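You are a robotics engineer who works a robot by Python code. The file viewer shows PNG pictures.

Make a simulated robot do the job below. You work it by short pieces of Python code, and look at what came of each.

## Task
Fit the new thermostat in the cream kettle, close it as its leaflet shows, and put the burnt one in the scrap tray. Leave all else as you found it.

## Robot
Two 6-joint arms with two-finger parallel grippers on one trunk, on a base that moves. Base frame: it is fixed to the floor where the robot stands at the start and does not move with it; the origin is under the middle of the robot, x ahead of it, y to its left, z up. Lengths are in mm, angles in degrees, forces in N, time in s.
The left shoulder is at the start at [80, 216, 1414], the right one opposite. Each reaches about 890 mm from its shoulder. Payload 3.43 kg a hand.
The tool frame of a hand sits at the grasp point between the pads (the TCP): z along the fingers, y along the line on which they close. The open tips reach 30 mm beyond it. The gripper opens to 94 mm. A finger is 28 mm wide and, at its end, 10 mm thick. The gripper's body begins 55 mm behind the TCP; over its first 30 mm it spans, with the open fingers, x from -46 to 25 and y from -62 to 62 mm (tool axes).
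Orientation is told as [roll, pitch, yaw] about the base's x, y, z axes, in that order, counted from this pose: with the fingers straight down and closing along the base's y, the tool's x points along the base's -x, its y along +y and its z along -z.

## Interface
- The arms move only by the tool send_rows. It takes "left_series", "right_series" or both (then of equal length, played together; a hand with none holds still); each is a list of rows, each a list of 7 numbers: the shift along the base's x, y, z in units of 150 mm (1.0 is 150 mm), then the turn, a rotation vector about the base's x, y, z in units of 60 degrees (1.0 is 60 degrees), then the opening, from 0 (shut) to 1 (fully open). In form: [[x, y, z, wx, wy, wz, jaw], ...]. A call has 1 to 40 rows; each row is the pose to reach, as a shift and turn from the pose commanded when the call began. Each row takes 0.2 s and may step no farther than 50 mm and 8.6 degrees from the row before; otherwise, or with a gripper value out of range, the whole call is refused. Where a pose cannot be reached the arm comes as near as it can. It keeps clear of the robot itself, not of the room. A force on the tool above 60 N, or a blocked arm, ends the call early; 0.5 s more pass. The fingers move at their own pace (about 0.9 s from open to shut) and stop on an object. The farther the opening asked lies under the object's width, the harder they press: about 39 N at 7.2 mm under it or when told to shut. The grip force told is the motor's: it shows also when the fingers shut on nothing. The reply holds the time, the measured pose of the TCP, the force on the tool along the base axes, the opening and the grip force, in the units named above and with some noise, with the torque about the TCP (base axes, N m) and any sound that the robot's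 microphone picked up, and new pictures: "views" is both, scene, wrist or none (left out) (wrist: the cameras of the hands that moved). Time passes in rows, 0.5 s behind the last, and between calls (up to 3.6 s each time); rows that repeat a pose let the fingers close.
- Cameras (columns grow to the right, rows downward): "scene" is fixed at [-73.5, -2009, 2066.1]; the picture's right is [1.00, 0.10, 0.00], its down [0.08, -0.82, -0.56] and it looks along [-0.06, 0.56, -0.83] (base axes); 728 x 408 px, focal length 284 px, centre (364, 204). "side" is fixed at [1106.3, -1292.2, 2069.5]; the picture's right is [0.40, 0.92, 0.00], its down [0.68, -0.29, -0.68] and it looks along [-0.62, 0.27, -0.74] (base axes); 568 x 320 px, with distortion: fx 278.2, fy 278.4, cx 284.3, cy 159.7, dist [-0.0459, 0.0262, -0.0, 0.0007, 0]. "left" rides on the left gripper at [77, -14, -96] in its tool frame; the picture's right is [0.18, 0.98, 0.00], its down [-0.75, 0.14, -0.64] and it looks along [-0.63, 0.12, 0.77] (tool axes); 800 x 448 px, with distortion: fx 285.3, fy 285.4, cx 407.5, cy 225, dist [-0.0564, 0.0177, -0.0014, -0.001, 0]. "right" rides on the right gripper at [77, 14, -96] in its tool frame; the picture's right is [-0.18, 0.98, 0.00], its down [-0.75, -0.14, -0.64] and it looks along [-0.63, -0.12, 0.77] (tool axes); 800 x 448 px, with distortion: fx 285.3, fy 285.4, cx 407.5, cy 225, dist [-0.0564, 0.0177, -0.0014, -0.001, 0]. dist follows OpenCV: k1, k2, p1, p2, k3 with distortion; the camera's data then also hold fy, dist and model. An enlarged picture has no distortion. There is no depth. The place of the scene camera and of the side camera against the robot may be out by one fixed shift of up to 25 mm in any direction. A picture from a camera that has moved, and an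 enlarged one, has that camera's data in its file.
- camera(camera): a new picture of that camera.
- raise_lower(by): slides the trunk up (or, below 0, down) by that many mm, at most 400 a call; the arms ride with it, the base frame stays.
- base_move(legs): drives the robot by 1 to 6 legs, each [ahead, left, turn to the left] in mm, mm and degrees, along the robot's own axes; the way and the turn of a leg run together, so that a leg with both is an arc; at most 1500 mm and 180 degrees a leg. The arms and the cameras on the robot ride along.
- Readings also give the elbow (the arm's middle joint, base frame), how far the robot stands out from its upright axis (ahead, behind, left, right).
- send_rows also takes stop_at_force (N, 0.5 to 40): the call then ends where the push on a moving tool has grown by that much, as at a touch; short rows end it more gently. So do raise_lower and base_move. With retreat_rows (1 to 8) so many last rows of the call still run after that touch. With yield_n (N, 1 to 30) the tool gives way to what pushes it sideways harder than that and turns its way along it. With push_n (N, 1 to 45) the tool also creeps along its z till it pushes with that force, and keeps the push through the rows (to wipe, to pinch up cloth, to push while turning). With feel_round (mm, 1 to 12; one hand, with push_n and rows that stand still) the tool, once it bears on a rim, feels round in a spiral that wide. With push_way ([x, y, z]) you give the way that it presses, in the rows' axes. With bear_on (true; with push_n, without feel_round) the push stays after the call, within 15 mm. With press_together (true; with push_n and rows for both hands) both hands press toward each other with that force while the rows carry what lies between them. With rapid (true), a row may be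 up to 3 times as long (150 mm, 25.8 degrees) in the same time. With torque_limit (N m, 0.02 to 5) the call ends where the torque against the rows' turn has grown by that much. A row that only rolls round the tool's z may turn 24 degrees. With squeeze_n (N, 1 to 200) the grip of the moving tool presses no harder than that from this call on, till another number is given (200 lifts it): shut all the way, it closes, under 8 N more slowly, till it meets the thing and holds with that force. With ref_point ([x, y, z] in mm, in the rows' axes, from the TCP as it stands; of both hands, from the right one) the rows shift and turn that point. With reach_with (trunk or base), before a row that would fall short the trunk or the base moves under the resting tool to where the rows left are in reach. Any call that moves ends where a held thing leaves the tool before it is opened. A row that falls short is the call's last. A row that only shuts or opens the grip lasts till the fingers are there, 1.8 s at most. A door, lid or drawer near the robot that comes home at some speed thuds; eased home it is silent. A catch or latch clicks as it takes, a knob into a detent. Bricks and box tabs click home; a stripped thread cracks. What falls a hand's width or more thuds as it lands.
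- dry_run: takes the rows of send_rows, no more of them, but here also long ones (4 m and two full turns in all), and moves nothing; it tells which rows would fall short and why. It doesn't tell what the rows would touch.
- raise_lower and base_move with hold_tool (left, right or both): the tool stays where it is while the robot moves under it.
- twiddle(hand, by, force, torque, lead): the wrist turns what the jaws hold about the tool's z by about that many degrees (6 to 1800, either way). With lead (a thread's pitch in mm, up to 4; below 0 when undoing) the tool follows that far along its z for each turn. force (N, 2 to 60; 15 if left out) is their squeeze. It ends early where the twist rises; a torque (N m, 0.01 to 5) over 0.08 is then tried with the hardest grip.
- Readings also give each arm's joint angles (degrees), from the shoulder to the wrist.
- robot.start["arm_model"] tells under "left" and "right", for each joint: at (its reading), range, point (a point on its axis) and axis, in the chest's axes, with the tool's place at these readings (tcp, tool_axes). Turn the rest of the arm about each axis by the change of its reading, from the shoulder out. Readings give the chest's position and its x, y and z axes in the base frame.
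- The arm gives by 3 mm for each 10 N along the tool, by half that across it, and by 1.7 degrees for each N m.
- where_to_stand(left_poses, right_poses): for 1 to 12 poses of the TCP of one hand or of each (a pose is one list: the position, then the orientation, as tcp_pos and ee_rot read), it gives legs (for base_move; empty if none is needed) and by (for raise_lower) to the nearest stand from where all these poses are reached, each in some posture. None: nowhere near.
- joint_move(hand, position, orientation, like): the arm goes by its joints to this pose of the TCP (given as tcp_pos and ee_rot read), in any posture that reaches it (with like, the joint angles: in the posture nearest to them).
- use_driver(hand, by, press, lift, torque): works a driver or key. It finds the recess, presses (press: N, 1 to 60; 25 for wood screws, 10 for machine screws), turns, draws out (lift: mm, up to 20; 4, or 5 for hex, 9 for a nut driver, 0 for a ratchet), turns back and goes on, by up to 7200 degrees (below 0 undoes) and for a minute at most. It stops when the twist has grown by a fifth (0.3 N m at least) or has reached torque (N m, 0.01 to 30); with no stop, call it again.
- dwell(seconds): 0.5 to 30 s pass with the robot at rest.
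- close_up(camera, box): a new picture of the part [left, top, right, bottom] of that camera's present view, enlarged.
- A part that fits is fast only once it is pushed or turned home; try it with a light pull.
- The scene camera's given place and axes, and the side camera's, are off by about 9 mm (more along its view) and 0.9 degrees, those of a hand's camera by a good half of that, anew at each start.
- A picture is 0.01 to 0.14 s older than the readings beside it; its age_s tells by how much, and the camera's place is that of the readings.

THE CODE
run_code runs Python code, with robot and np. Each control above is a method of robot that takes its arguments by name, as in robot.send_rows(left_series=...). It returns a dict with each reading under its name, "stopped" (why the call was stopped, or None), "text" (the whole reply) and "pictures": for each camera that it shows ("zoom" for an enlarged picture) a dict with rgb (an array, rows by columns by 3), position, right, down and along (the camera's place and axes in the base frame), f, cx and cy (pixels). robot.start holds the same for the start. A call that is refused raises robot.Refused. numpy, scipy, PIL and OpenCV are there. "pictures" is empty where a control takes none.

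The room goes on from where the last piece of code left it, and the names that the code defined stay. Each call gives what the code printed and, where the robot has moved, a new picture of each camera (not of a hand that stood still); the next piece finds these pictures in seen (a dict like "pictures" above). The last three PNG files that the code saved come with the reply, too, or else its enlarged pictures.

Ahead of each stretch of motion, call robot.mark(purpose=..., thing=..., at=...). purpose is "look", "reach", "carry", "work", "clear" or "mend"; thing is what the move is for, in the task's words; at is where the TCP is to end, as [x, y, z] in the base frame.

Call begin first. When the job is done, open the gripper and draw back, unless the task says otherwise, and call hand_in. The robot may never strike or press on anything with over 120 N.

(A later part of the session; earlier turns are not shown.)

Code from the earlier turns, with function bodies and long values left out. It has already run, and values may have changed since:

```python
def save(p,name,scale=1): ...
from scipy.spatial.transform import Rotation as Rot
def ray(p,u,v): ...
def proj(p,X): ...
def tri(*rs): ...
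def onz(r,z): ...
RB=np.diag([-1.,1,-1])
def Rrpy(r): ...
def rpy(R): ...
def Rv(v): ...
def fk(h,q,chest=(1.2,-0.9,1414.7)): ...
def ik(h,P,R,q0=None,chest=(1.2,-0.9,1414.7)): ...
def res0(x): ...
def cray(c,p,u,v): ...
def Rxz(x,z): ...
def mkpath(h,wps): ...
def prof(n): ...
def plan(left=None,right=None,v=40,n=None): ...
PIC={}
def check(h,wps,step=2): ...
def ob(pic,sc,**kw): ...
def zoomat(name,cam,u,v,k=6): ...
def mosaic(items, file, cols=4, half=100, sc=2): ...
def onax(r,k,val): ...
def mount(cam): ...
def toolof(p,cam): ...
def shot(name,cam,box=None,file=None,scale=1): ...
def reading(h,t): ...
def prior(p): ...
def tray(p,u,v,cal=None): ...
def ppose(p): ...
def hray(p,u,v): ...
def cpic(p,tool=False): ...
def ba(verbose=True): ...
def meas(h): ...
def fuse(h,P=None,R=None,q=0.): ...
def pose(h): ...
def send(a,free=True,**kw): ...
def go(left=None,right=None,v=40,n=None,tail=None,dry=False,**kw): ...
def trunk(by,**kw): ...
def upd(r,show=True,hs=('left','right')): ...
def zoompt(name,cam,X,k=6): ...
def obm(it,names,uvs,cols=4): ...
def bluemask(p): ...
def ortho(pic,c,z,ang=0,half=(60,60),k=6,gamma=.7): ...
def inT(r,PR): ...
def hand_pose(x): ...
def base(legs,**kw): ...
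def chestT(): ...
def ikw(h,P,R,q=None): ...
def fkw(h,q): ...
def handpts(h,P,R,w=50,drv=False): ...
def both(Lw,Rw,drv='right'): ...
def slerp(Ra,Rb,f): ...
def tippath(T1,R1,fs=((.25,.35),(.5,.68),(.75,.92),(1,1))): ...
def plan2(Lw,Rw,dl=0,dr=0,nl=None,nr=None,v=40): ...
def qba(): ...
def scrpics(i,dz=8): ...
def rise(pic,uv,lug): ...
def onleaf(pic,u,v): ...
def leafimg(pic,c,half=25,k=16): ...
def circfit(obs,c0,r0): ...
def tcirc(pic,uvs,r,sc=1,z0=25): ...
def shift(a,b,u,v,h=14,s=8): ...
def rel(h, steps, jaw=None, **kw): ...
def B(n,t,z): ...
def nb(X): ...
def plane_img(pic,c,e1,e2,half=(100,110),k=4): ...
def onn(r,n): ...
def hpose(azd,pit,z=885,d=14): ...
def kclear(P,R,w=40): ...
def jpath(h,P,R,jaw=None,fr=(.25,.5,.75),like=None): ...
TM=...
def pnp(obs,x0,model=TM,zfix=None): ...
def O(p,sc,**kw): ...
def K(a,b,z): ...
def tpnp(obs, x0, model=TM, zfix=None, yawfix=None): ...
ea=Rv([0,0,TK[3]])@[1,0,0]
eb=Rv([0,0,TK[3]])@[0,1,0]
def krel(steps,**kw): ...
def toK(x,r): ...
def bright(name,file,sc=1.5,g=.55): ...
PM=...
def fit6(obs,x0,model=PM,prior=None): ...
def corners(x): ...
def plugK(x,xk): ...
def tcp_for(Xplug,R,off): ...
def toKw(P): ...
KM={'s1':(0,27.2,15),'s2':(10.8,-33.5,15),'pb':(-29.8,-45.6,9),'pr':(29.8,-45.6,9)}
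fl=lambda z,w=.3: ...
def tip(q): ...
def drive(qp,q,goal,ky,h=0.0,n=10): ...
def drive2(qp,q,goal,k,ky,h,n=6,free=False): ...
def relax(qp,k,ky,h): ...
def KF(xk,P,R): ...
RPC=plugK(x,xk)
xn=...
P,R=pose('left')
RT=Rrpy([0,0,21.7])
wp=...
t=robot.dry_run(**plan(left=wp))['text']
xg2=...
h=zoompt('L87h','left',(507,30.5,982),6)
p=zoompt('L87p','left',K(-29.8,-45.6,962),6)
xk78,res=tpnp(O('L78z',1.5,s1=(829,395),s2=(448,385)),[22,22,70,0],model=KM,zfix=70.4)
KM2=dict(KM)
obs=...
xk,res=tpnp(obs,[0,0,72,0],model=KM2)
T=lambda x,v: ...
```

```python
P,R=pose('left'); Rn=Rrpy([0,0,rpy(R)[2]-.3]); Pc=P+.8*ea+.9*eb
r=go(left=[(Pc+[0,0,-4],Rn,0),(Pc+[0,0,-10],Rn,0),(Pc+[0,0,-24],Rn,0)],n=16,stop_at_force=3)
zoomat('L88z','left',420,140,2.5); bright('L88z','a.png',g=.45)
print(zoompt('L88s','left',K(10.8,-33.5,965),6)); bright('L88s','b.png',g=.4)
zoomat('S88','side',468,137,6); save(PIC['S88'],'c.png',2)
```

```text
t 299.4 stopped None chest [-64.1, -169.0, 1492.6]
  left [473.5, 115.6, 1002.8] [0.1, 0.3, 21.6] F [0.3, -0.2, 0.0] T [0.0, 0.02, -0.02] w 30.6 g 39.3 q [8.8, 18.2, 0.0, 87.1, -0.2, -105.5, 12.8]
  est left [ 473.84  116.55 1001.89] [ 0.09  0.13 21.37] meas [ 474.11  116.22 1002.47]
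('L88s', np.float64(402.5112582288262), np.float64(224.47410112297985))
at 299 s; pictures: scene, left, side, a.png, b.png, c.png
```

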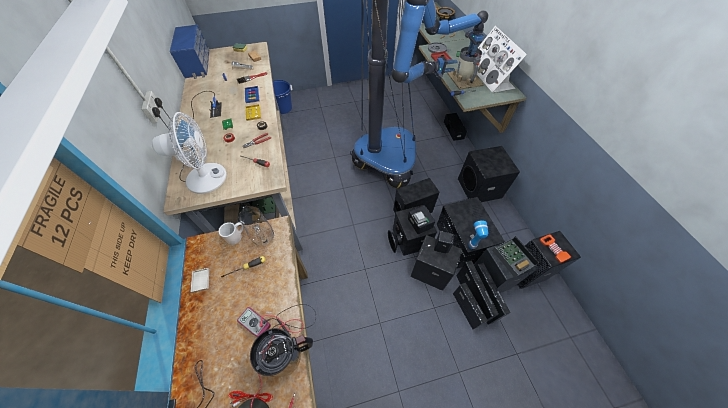

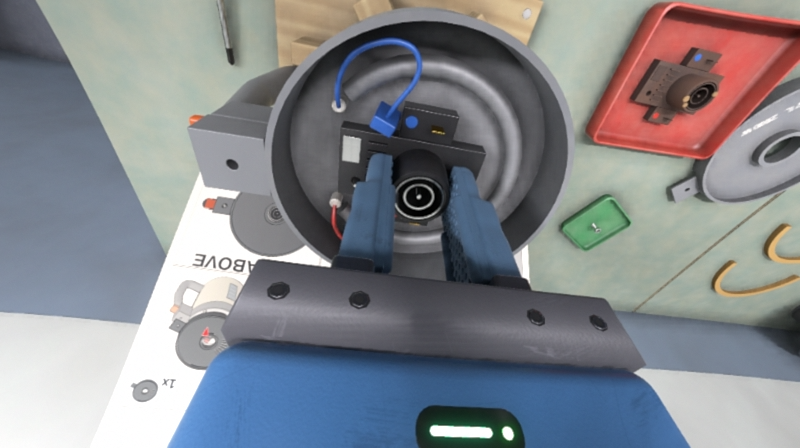

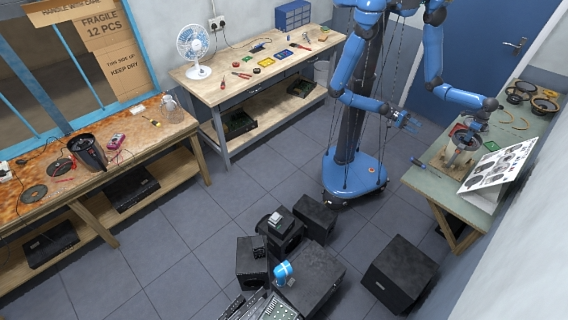

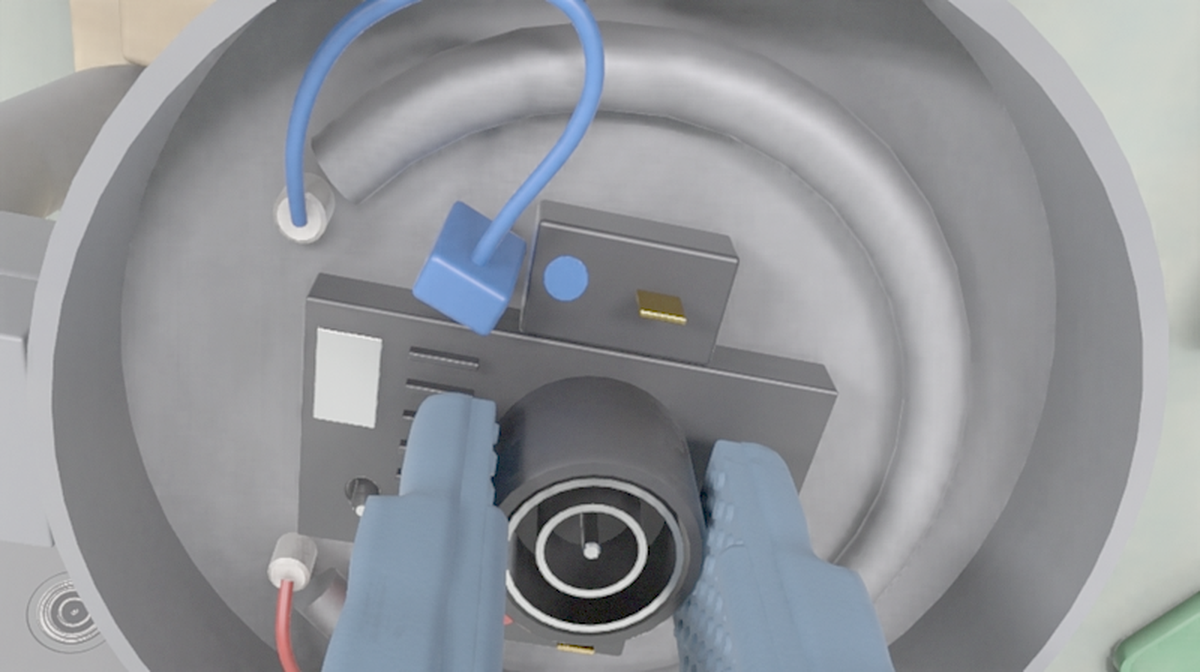

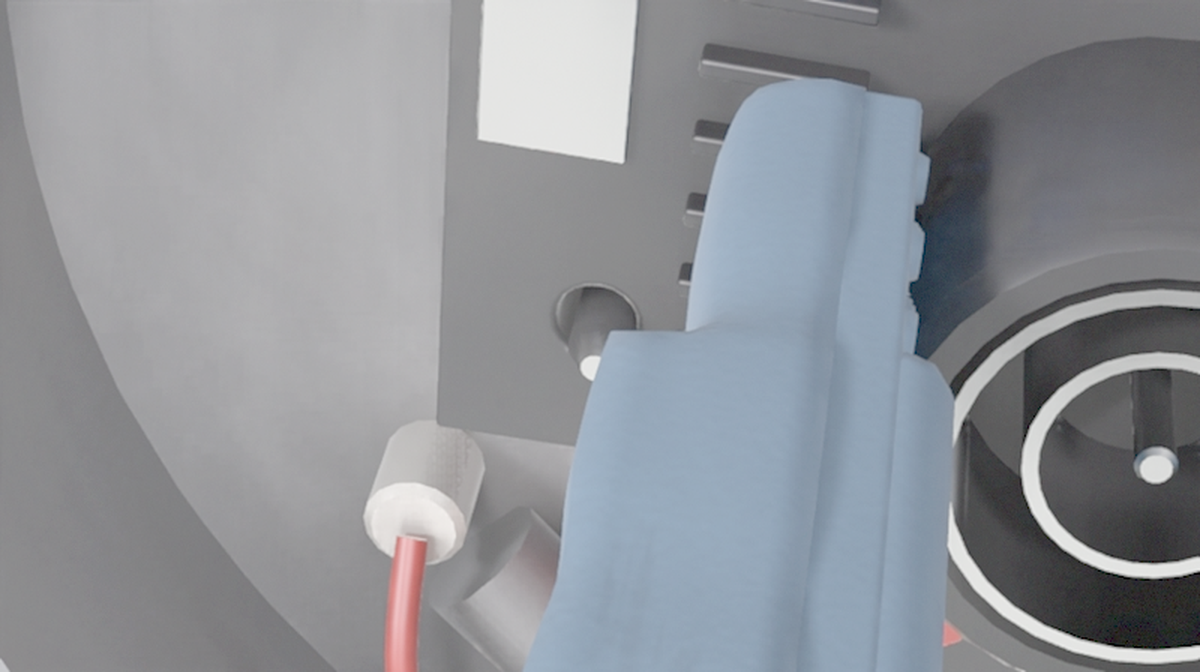

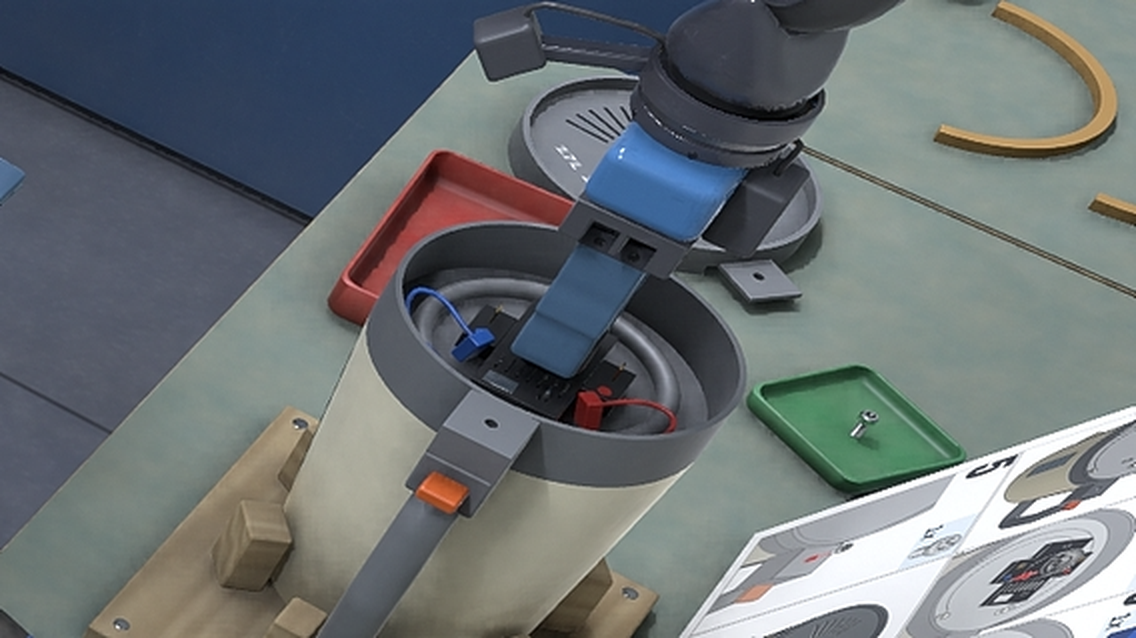

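```python
PT0=pose('left')
robot.mark(purpose='work',thing='new thermostat',at=(PT0[0]-[0,0,2]).tolist())
r=krel([(0,.3,-z) for z in (1,2,3,4,5,6,7,8,9,10)],stop_at_force=18,free=False)
print(zoompt('L89s','left',K(10.8,-33.5,965),6)); bright('L89s','b.png',g=.4)
zoomat('L89z','left',420,140,2.5); bright('L89z','a.png',g=.45)
```

```text
t 302.2 stopped stopped in row 10 (left hand): the force on the tool changed by as much as was asked; the commanded pose now lies on the row's line, as far along as the tool got chest [-65.8, -169.3, 1491.9]
  left [474.4, 117.5, 1002.3] [-0.2, 0.3, 21.6] F [1.2, 0.2, 2.2] T [-0.04, 0.05, 0.01] w 30.6 g 39.3 q [9.1, 18.2, 0.0, 86.8, 0.2, -105.2, 12.6]
  * heard: snap
  * stopped in row 10 (left hand): the force on the tool changed by as much as was asked; the commanded pose now lies on the row's line, as far along as the tool got
  est left [ 474.26  117.2  1001.21] [-0.14  0.25 21.51] meas [ 474.26  117.2  1001.21]
('L89s', np.float64(403.48717873852763), np.float64(224.94761871300085))
at 302 s; pictures: scene, side, b.png, a.png
```

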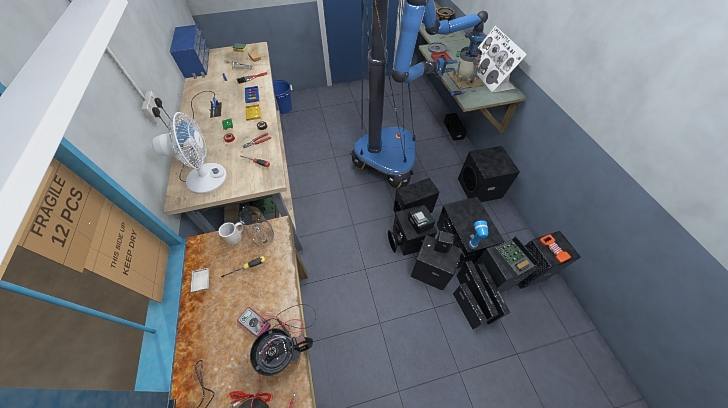

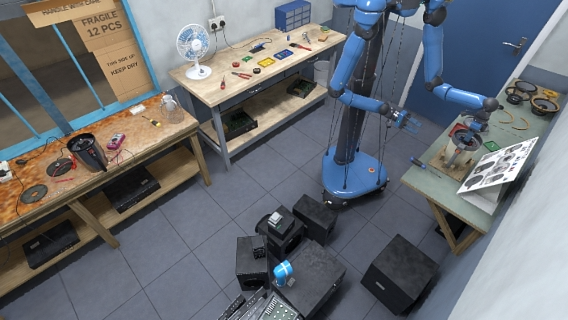

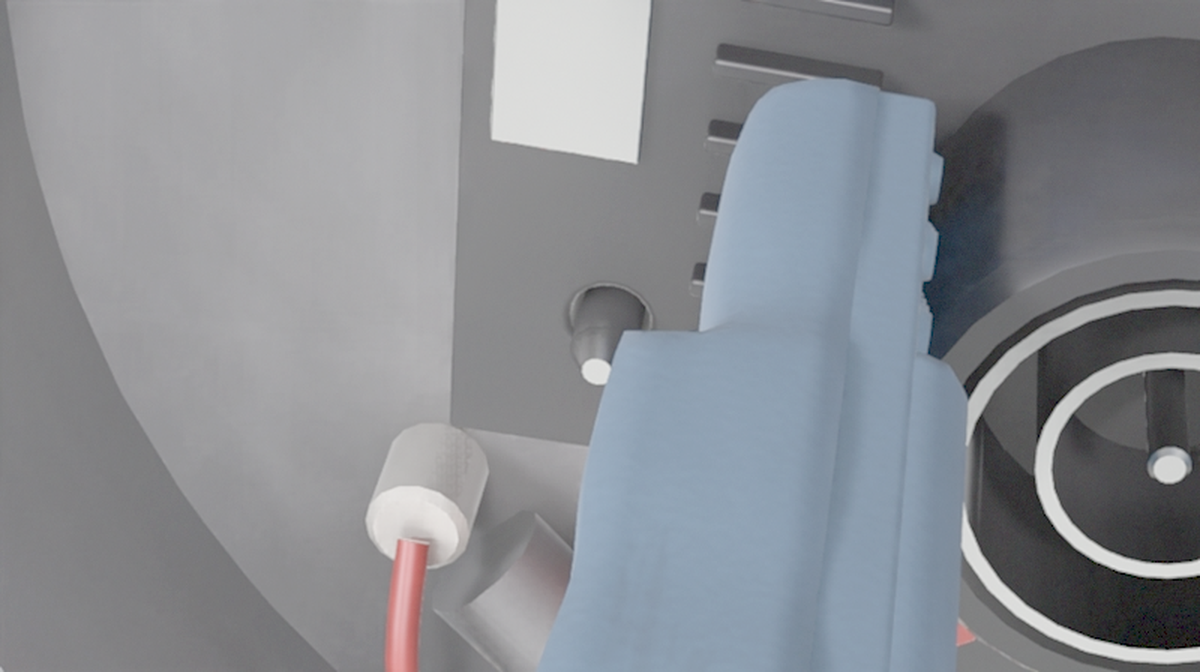

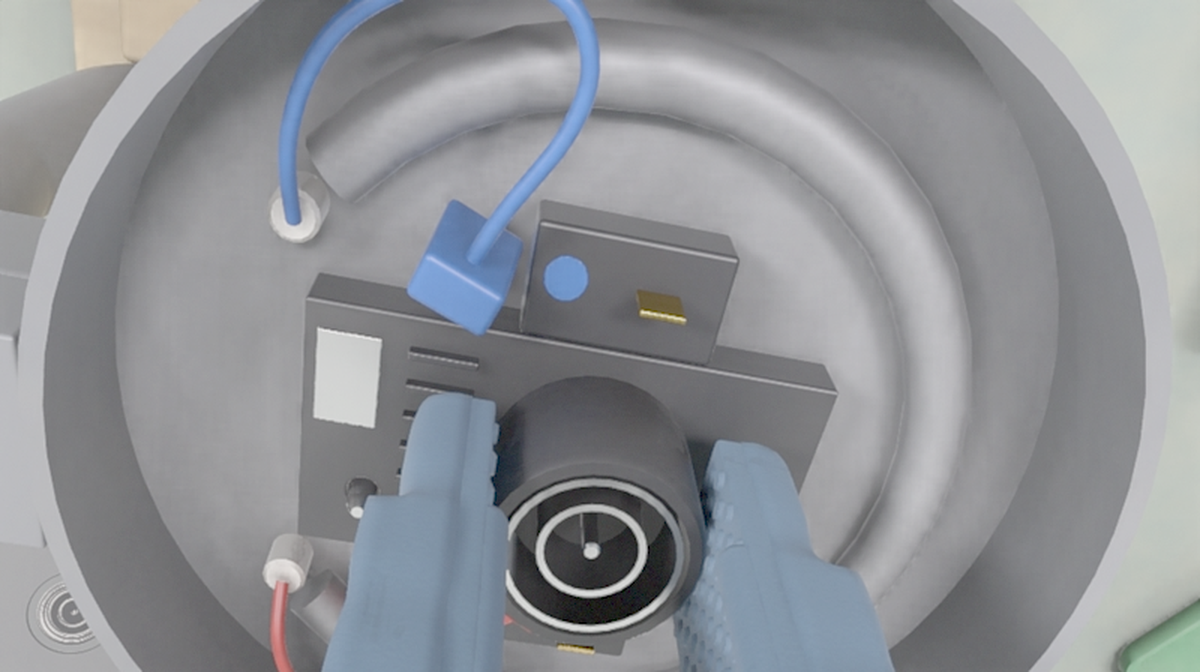

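```python
r=krel([(0,0,1),(0,0,2),(0,0,2),(0,0,2)],free=False)
zoomat('L90z','left',420,140,2.5); bright('L90z','a.png',g=.45)
```

```text
t 303.1 stopped None chest [-64.1, -170.5, 1492.9]
  left [472.1, 118.2, 1001.3] [-0.1, 0.1, 21.6] F [-0.5, -0.7, -3.8] T [-0.03, -0.03, -0.02] w 30.6 g 38.4 q [9.2, 18.0, 0.0, 87.3, 0.2, -105.4, 12.5]
  * left_mean force: [0.29, -0.62, -3.95]
  * right_mean force: [-0.06, -0.11, 0.12]
  est left [ 474.26  117.2  1003.21] [-0.14  0.25 21.51] meas [ 472.68  117.79 1001.24]
at 303 s; pictures: scene, side, a.png
```

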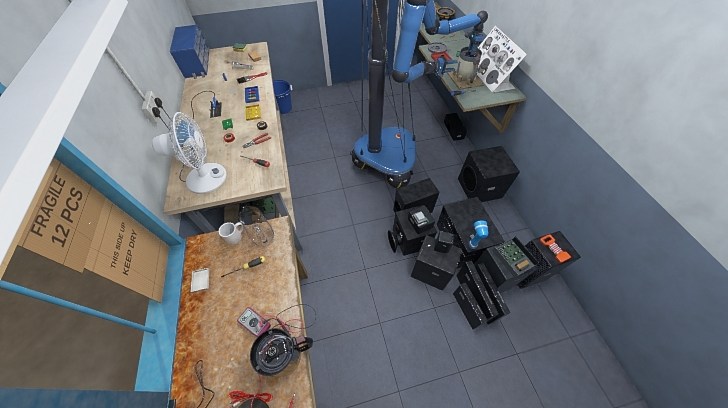

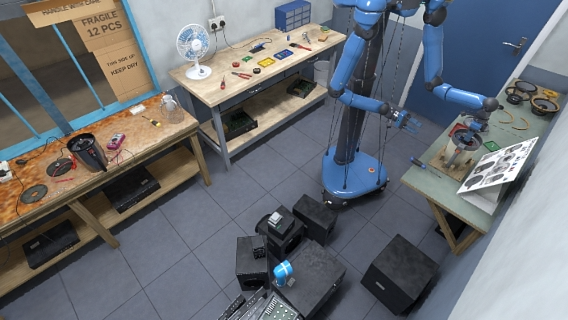

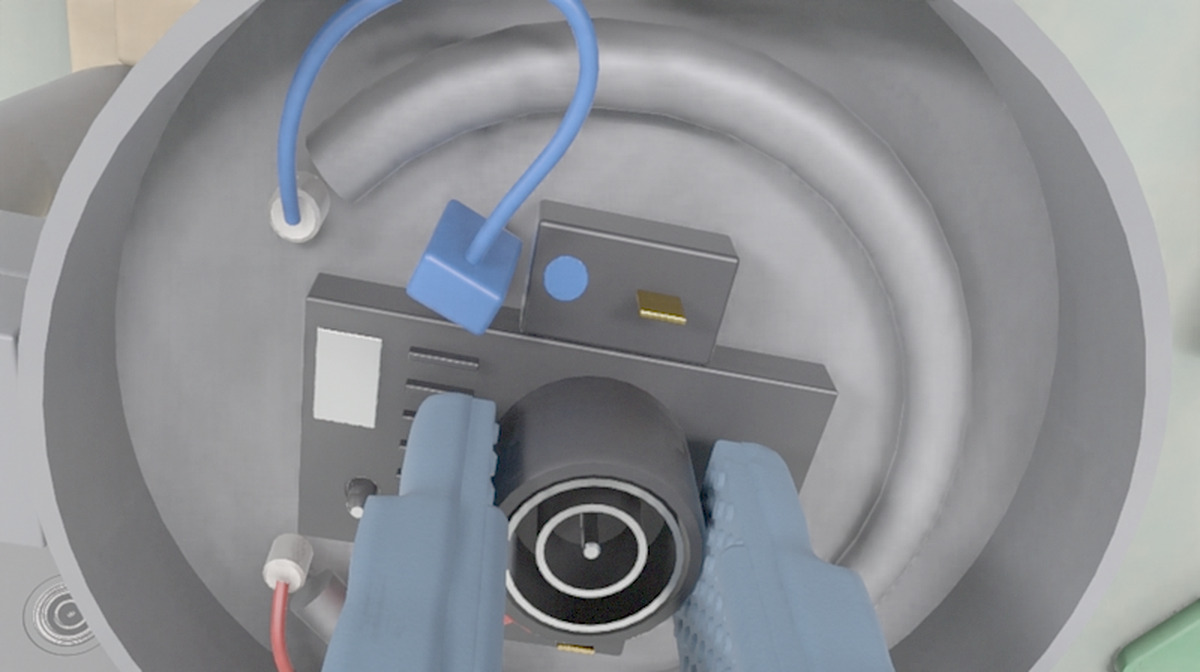

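```python
def mir(pic,l,r,sc=1.5):
    o1,d1=tray(pic,l[0]/sc,l[1]/sc); o2,d2=tray(pic,r[0]/sc,r[1]/sc); m=np.array([1,-1,1]); return tri((o1*m,d1*m),(o2,d2))
print('w/2=10.7; tip inner',mir('L74f',(456,243),(787,302)),'pad back',mir('L74f',(410,234),(833,306)),'step',mir('L74f',(213,438),(1062,567)))
print('w/2=8.9; tip inner',mir('L79f',(506,266),(727,307)),'step',mir('L79f',(316,423),(946,520)),'step root',mir('L79f',(356,421),(876,495)))
print(zoompt('R90','right',pose('left')[0]-[0,0,10],6)); bright('R90','a.png',2)
zoomat('S90','side',471,135,12); save(PIC['S90'],'b.png',2)
zoomat('S90r','side',412,126,10); save(PIC['S90r'],'c.png',2)
```

```text
w/2=10.7; tip inner (array([14.4, 11.7, 28.8]), [0.1, 0.1]) pad back (array([14.6, 14.8, 28.6]), [0.0, 0.0]) step (array([14.6, 25.2, -0.2]), [0.1, 0.1])
w/2=8.9; tip inner (array([14.3,  9.7, 28.9]), [0.1, 0.1]) step (array([14.7, 23.4, -0.5]), [0.0, 0.0]) step root (array([10.8, 20.5,  7.3]), [0.3, 0.3])
('R90', np.float64(396.2620171717192), np.float64(224.32672074995116))
at 303 s; pictures: a.png, b.png, c.png
```

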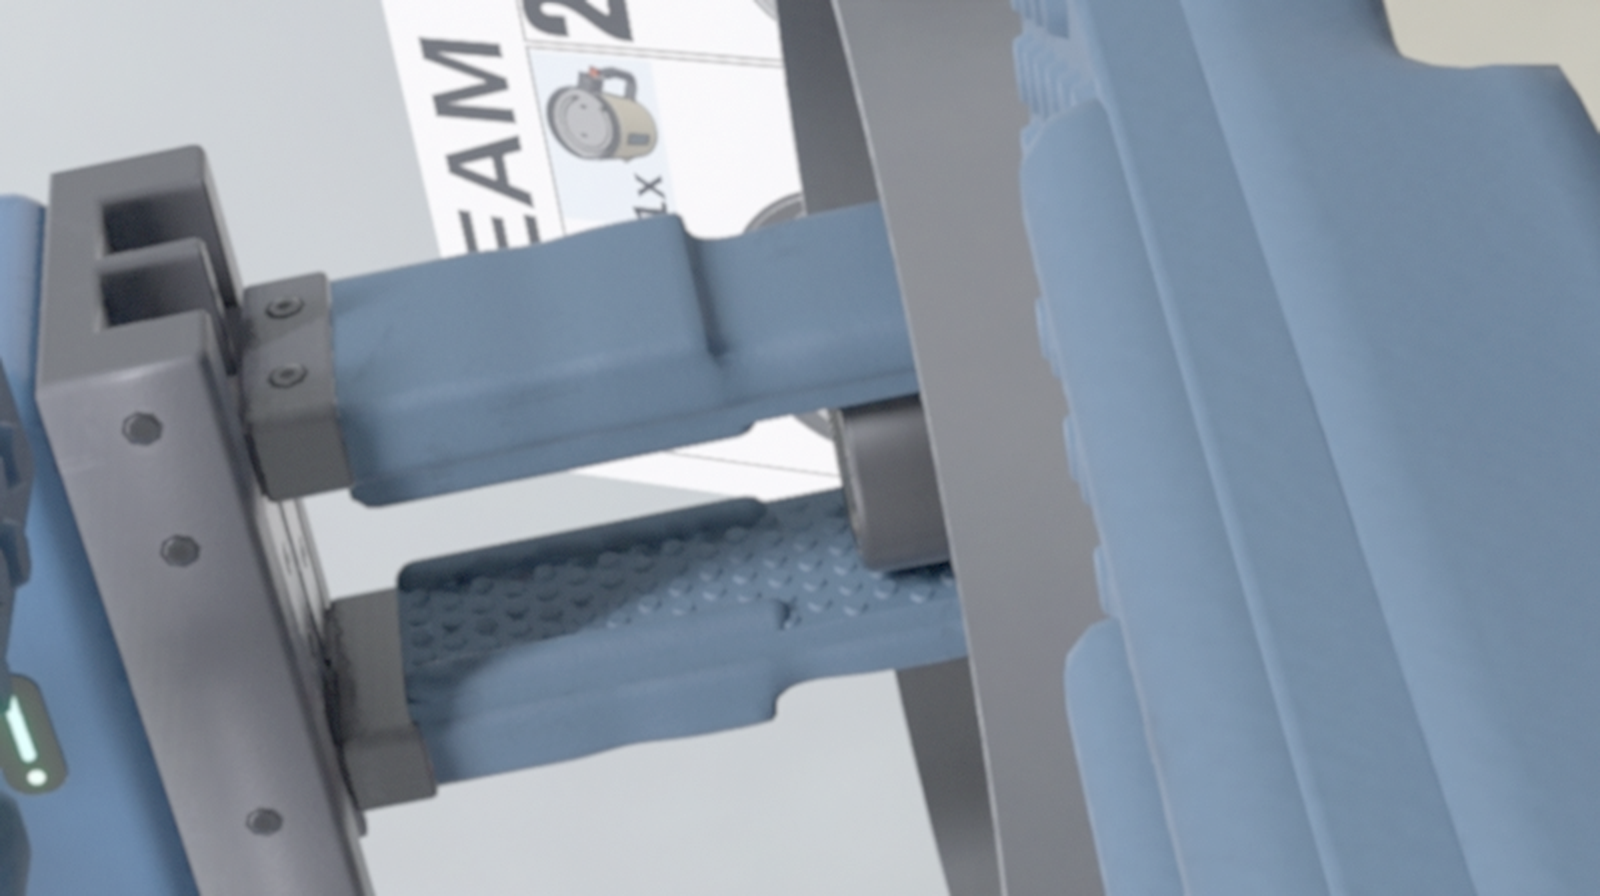

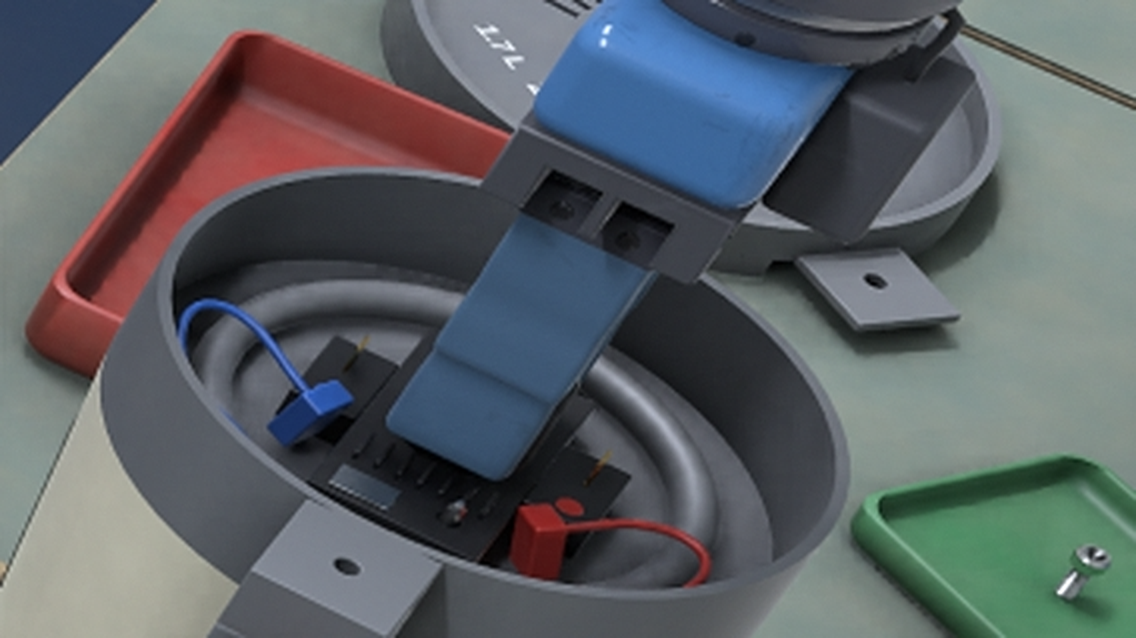

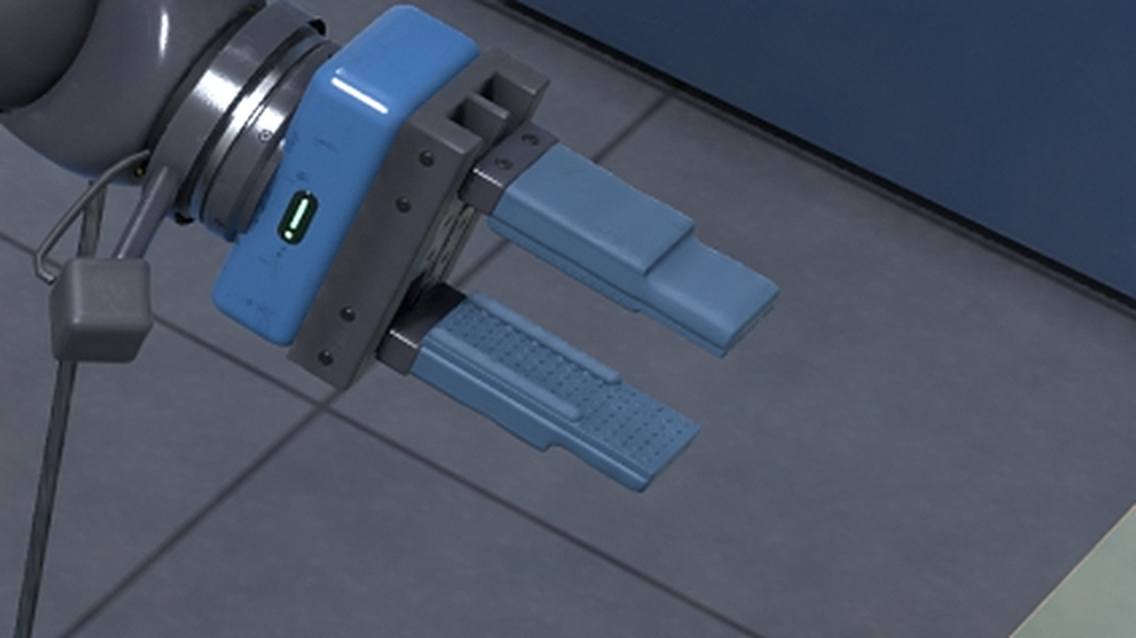

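```python
def sdbox(X,lo,hi):
    d=np.maximum(np.array(lo)-X,X-np.array(hi)); return np.linalg.norm(np.maximum(d,0),axis=1)+np.minimum(d.max(1),0)
def sdcyl(X,c,r,h):
    d=np.c_[np.linalg.norm(X[:,:2]-c,axis=1)-r,X[:,2]-h]; return np.linalg.norm(np.maximum(d,0),axis=1)+np.minimum(d.max(1),0)
def clear(Pk,Rk,w):
    g=np.array([[x,s*(w/2+y),z] for s in(-1,1) for x in np.linspace(-14,14,29) for y in np.linspace(0,10,6) for z in np.linspace(0,30,16)]+[[x,s*(w/2+y),z] for s in(-1,1) for x in np.linspace(-14,14,8) for y in (0,14.5) for z in (0,-10)])
    X=Pk+g@Rk.T; r=np.linalg.norm(X[:,:2],axis=1)
    o=dict(boss=sdcyl(X,(0,0),15.5,31.5),body=np.minimum(sdbox(X,(-19.5,-43.9,0),(19.5,33.8,9.6)),sdbox(X,(-35.7,-13.6,0),(35.7,13.6,9.6))),ribs=sdbox(X,(-15,-29,0),(15,-19,11)),
      tab=np.minimum(sdbox(X,(-29.4,.7,0),(-28.4,7.1,17.7)),sdbox(X,(28.4,.7,0),(29.4,7.1,17.7))),stud=np.minimum(sdcyl(X,(0,27),2,15),sdcyl(X,(10.5,-33.7),2,15)),
      post=np.minimum(sdcyl(X,(29.8,-45.6),3.8,9),sdcyl(X,(-29.8,-45.6),3.8,9)),wall=np.hypot(np.maximum(72.5-r,0),np.maximum(X[:,2]-29,0)),low=X[:,2])
    return {k:round(float(v.min()),1) for k,v in o.items()}
def plugpose(C):
    A=np.array([PM[n] for n in C]); Bq=np.array([C[n] for n in C]); Rp=Rot.align_vectors(Bq-Bq.mean(0),A-A.mean(0))[0].as_matrix(); return Bq.mean(0)-Rp@A.mean(0),Rp
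def grasp(C,yaw,pitch,off,depth,roll=0):
    # tool pose in the kettle frame; the plug's top centre at tool (off,0,30-depth); pitch>0: tool's top leans to +a
    p,Rp=plugpose(C); Rk=Rv([0,0,yaw])@Rv([roll,0,0])@Rv([0,pitch,0])@RB; top=p+Rp@[0,0,15.2]; Pk=top-Rk@[off,0,30-depth]
    ys=[(Rk.T@(p+Rp@np.array([sx*3.3,sy*5.45,z_])-Pk))[1] for sx in(-1,1) for sy in(-1,1) for z_ in (15.2,15.2-depth)]
    return Pk+Rk[:,1]*(max(ys)+min(ys))/2,Rk,max(ys)-min(ys)
x,res=fit6(O('L89z',1.5,tfl=(425,256),tfr=(498,298),tkl=(406,293),tkr=(481,336),bfl=(452,199),bfr=(523,241)),[30,-20,48,0,0,-20],prior=fl(48.1)); print(x,res)
BPC=plugK(x,xg2); print(BPC)
for yaw,pitch,off,dep in [(-19,0,7,5.3),(-14,0,7,5.3),(-14,0,8,5.3),(-10,0,7,5.3),(-14,4,8,5)]:
    Pk,Rk,wd=grasp(BPC,yaw,pitch,-off,dep); print('blue',yaw,pitch,off,Pk,round(wd,1),clear(Pk,Rk,16.5))
for yaw,pitch,off,dep in [(38,0,7,5.5),(30,0,7,5.5),(30,0,8.5,5.5),(22,0,8,5.5)]:
    Pk,Rk,wd=grasp(RPC,yaw,pitch,off,dep); print('red',yaw,pitch,off,Pk,round(wd,1),clear(Pk,Rk,17))
```

```text
[ 29.73 -21.45  46.8    6.95  12.85 -17.57] [0.11 0.2  0.2  0.26 0.14 0.1 ]
{'tfl': array([-30.58, -27.93,  16.33]), 'tfr': array([-27.22, -17.61,  17.25]), 'tkl': array([-24.45, -29.79,  14.77]), 'tkr': array([-21.08, -19.47,  15.69]), 'bfl': array([-33.63, -25.63,   1.62]), 'bfr': array([-30.27, -15.31,   2.54]), 'bkl': array([-27.49, -27.49,   0.06]), 'bkr': array([-24.13, -17.17,   0.98])}
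blue -19 0 7 [-32.38 -21.23  40.71] 11.5 {'boss': 0.2, 'body': 1.1, 'ribs': 1.8, 'tab': 3.5, 'stud': 29.2, 'post': 1.7, 'wall': 10.8, 'low': 10.7}
blue -14 0 7 [-32.56 -21.75  40.71] 11.7 {'boss': 0.8, 'body': 1.1, 'ribs': 2.7, 'tab': 4.3, 'stud': 29.5, 'post': 1.8, 'wall': 10.4, 'low': 10.7}
blue -14 0 8 [-33.53 -21.51  40.71] 11.7 {'boss': 1.6, 'body': 1.1, 'ribs': 3.6, 'tab': 4.3, 'stud': 30.5, 'post': 1.8, 'wall': 9.7, 'low': 10.7}
blue -10 0 7 [-32.67 -22.19  40.71] 12.1 {'boss': 1.6, 'body': 1.1, 'ribs': 3.5, 'tab': 4.9, 'stud': 28.8, 'post': 1.8, 'wall': 10.2, 'low': 10.7}
blue -14 4 8 [-31.82 -21.95  41.51] 11.6 {'boss': 0.8, 'body': 1.0, 'ribs': 4.0, 'tab': 4.3, 'stud': 30.4, 'post': 1.9, 'wall': 9.5, 'low': 10.6}
red 38 0 7 [ 32.21 -22.3   41.17] 12.1 {'boss': 3.4, 'body': 1.6, 'ribs': 0.2, 'tab': 1.4, 'stud': 8.9, 'post': 2.2, 'wall': 11.0, 'low': 11.2}
red 30 0 7 [ 32.63 -23.08  41.17] 12.7 {'boss': 2.5, 'body': 1.6, 'ribs': 0.2, 'tab': 3.7, 'stud': 10.4, 'post': 2.2, 'wall': 9.7, 'low': 11.2}
red 30 0 8.5 [ 33.93 -22.33  41.17] 12.7 {'boss': 2.8, 'body': 1.6, 'ribs': 0.8, 'tab': 3.7, 'stud': 11.7, 'post': 2.2, 'wall': 8.9, 'low': 11.2}
red 22 0 8 [ 33.88 -23.52  41.17] 13.1 {'boss': 2.7, 'body': 1.6, 'ribs': 2.0, 'tab': 5.6, 'stud': 11.9, 'post': 2.2, 'wall': 8.1, 'low': 11.2}
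at 303 s; pictures: none, as the robot has not moved
```

```python
K3,R3=KF(xg2,np.array([473.8,117.4,1001.4]),Rrpy([0,0,21.55])); print(K3(0,0,0),rpy(R3()))
def W3(Pk,Rk): return K3(*Pk), R3()@RB.T@Rk
Pk,Rk,_=grasp(BPC,-10,0,-7.5,5.3); Pg,Rg=W3(Pk,Rk); print(Pg,rpy(Rg))
robot.mark(purpose='clear',thing='new thermostat',at=K3(0,0,66).tolist())
r=krel([(0,0,0,.42)],free=False); fuse('left',*pose('left'),1)
robot.mark(purpose='reach',thing='blue plug',at=Pg.tolist())
wp=[(K3(-1,0,60),R3(),.42),(K3(-12,-4,70),R3(-2),.38),(Pg+[0,0,28],Rg,.2),(Pg+[0,0,23],Rg,.175)]
t=robot.dry_run(**plan(left=wp))['text']; print(t)
if t.startswith('every'):
    r=go(left=wp,n=9)
    zoomat('L91z','left',440,190,3); bright('L91z','a.png',g=.45)
    zoomat('L91f','left',425,170,5); bright('L91f','b.png',g=.45)
```

```text
[473.14 116.98 953.3 ] [ 0.    0.   21.35]
[450.29  84.32 994.01] [ 0.    0.   11.35]
t 303.9 stopped None chest [-64.8, -170.4, 1492.5]
  left [472.5, 120.0, 1004.1] [-0.1, 0.0, 21.6] F [-0.8, 0.4, 0.1] T [-0.06, 0.02, -0.02] w 39.7 g 0.0 q [9.2, 18.1, 0.0, 87.3, 0.2, -105.6, 12.4]
  * left_mean force: [-0.15, -0.1, -2.01]
  * right_mean force: [0.23, -0.32, -0.12]
  est left [ 474.26  117.2  1003.21] [-0.14  0.25 21.51] meas [ 472.57  118.42 1003.72]
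every row is in reach
t 306.1 stopped None chest [-64.4, -170.3, 1492.4]
  left [450.9, 83.6, 1016.7] [0.0, -0.1, 11.3] F [-0.1, 0.4, 0.6] T [0.01, 0.03, 0.02] w 17.6 g 0.0 q [5.1, 14.2, 0.0, 95.4, -0.1, -109.5, 6.4]
  est left [ 450.87   83.72 1016.44] [ 0.01 -0.02 11.35] meas [ 451.41   83.15 1015.89]
at 306 s; pictures: scene, left, side, a.png, b.png
```

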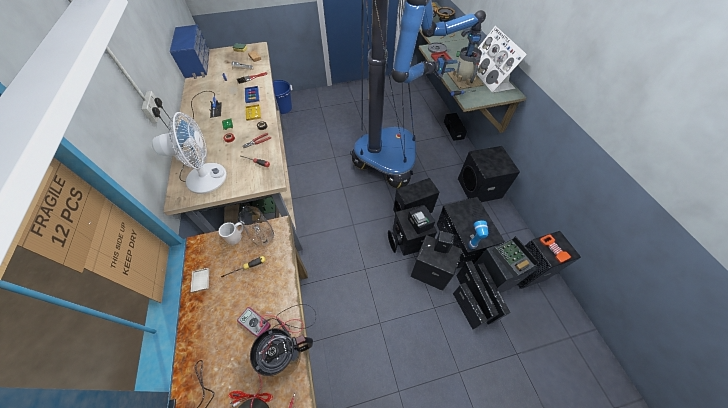

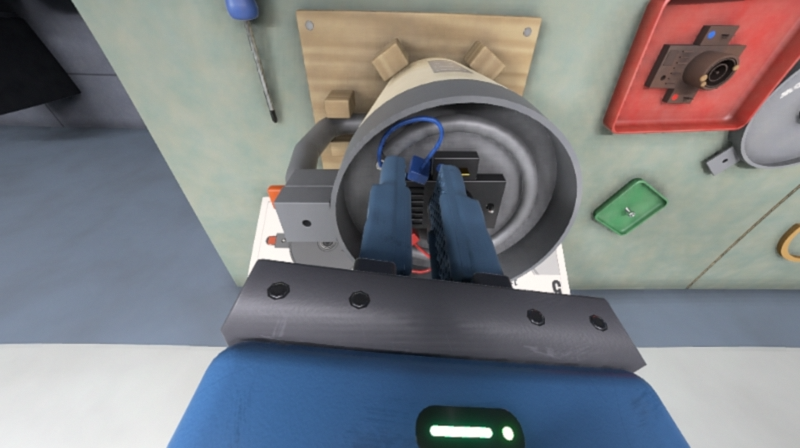

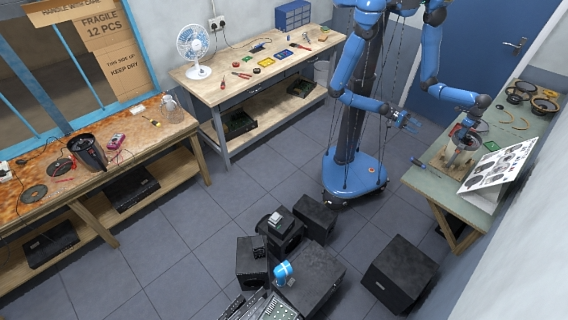

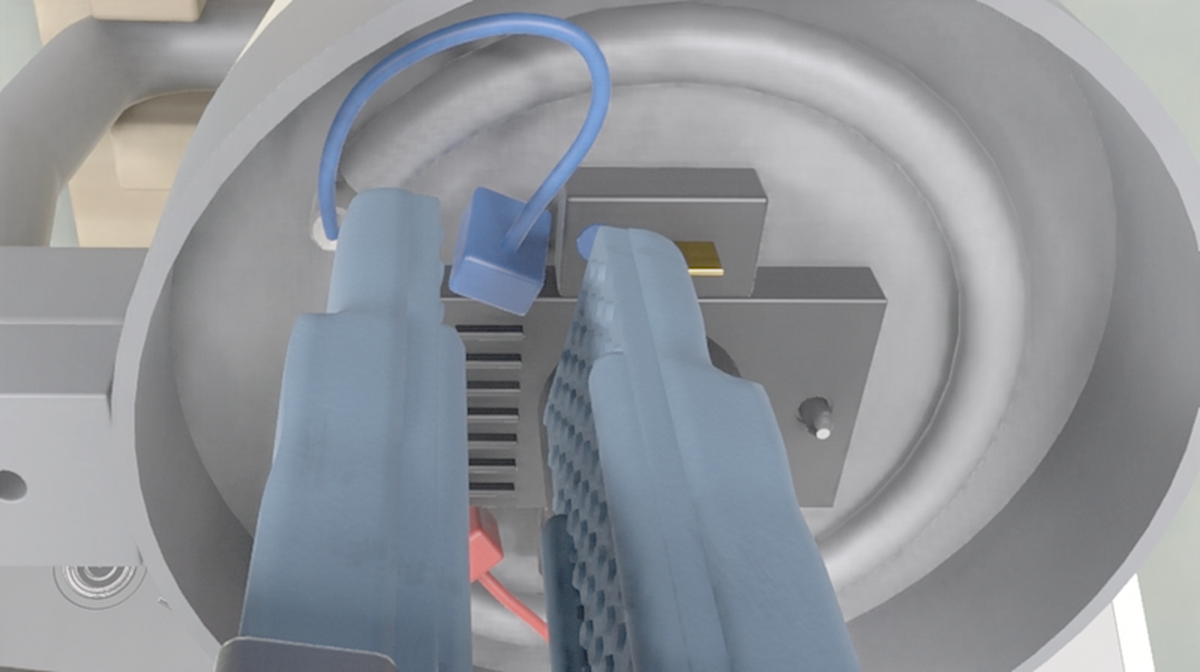

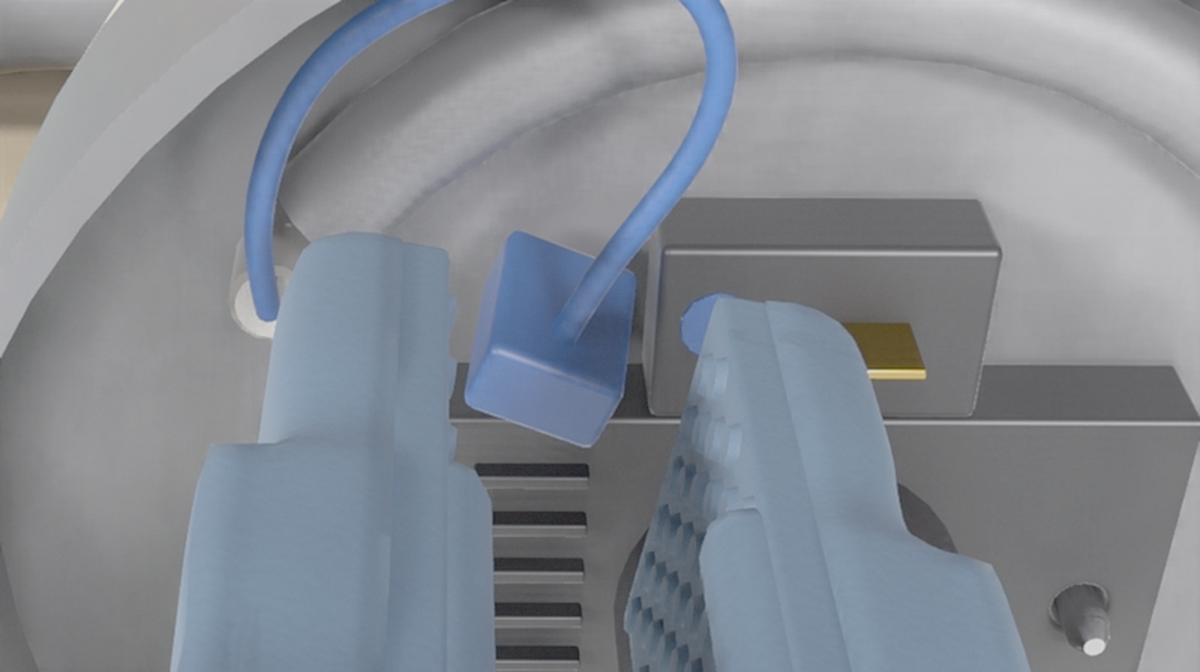

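```python
TM.update(s1=(0,27.0,15),s2=(10.5,-33.7,15))
def toolK(xk):
    M=RB@Rv([0,0,xk[3]]); return -M.T@xk[:3],M.T
obs=O('L91z',1.5,tc1=(888,301),tb1=(870,267),tc6=(833,507),tc2=(768,199),tc3=(566,198),tb2=(755,168),s1=(823,433))
for zf in (None,63.1):
    xk,res=tpnp(obs,[-30,30,63,10],zfix=zf); print(xk,res,toolK(xk)[0])
    x,res=fit6(O('L91f',1.5,tfl=(490,349),tfr=(624,393),tkl=(463,402),tkr=(592,449),bfl=(513,229),bfr=(638,272)),[-5,0,62,0,0,-10],prior=fl(xk[2])); print(x,res,plugK(x,xk))
    g=grasp(plugK(x,xk),-10,0,-7.5,5.3); print(g[0],clear(g[0],g[1],17.6))
print(Pk)
```

```text
[-27.01  29.29  62.34  10.29] [0.13 0.21 0.06 0.14 0.14 0.23 0.11] [-31.8  -23.99  62.34]
[-2.3   3.32 60.68  5.06 13.18 -8.22] [0.17 0.36 0.36 0.18 0.21 0.16] {'tfl': array([-30.75, -27.43,  16.79]), 'tfr': array([-27.2 , -17.15,  17.56]), 'tkl': array([-24.65, -29.42,  15.25]), 'tkr': array([-21.1 , -19.14,  16.02]), 'bfl': array([-33.77, -25.28,   2.05]), 'bfr': array([-30.22, -15.01,   2.82]), 'bkl': array([-27.67, -27.27,   0.51]), 'bkr': array([-24.12, -16.99,   1.28])}
[-33.26 -21.71  41.11] {'boss': 1.7, 'body': 1.5, 'ribs': 4.6, 'tab': 3.9, 'stud': 29.5, 'post': 2.1, 'wall': 9.6, 'low': 11.1}
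[-27.39  29.59  63.07  10.3 ] [0.13 0.2  0.13 0.11 0.28 0.18 0.21] [-32.24 -24.22  63.07]
[-2.61  3.42 61.31  5.07 13.4  -8.17] [0.17 0.39 0.38 0.22 0.23 0.17] {'tfl': array([-30.81, -27.63,  16.89]), 'tfr': array([-27.27, -17.35,  17.66]), 'tkl': array([-24.71, -29.61,  15.33]), 'tkr': array([-21.17, -19.33,  16.1 ]), 'bfl': array([-33.88, -25.47,   2.16]), 'bfr': array([-30.34, -15.19,   2.93]), 'bkl': array([-27.78, -27.45,   0.6 ]), 'bkr': array([-24.24, -17.17,   1.37])}
[-33.33 -21.91  41.19] {'boss': 1.8, 'body': 1.6, 'ribs': 4.5, 'tab': 4.1, 'stud': 29.6, 'post': 2.2, 'wall': 9.4, 'low': 11.2}
[-33.17 -22.1   40.71]
at 306 s; pictures: none, as the robot has not moved
```

```python
def kmove(d,fr,jaw=None,**kw):
    # d: (da,db,dz); fr: list of (lateral fraction, vertical fraction)
    return krel([(d[0]*f,d[1]*f,d[2]*g)+(() if jaw is None else (jaw,)) for f,g in fr],**kw)
xk=np.array([-27.2,29.45,62.7,10.3]); K3,R3=KF(xk,*pose('left')); print(K3(0,0,0),rpy(R3()))
r=kmove((-1.3,2.2,-21.8),[(.6,.06),(1,.18),(1,.36),(1,.55),(1,.72),(1,.86),(1,.95),(1,1)],stop_at_force=3)
zoomat('L92f','left',425,185,5); bright('L92f','a.png',g=.45)
if not r['stopped']:
    r=rel('left',[(0,0,0,0)],squeeze_n=30)
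    zoomat('L93f','left',425,185,5); bright('L93f','b.png',g=.4)
    zoomat('S93','side',468,137,8); save(PIC['S93'],'c.png',2)
```

```text
[471.76 117.97 953.76] [ 0.    0.   21.65]
t 307.9 stopped None chest [-64.5, -170.3, 1492.4]
  left [448.8, 86.0, 996.8] [0.0, -0.1, 11.3] F [1.0, 0.3, 0.3] T [0.03, 0.04, -0.02] w 17.6 g 0.1 q [5.3, 13.3, 0.0, 92.7, -0.1, -106.0, 6.1]
  est left [449.    85.12 995.12] [ 0.02 -0.05 11.34] meas [449.27  84.86 995.91]
t 308.8 stopped None chest [-64.6, -170.3, 1492.4]
  left [448.9, 86.2, 996.3] [0.0, 0.0, 11.3] F [-0.2, 0.6, 0.0] T [0.01, 0.0, 0.01] w 11.0 g 25.1 q [5.3, 13.4, 0.0, 92.6, -0.1, -105.9, 6.1]
  * left_mean force: [-0.17, 0.56, -0.3]
  * right_mean force: [-0.06, 0.13, -0.1]
  est left [449.13  85.09 995.22] [ 0.02 -0.04 11.33] meas [449.42  85.   995.47]
at 309 s; pictures: scene, left, side, a.png, b.png, c.png
```

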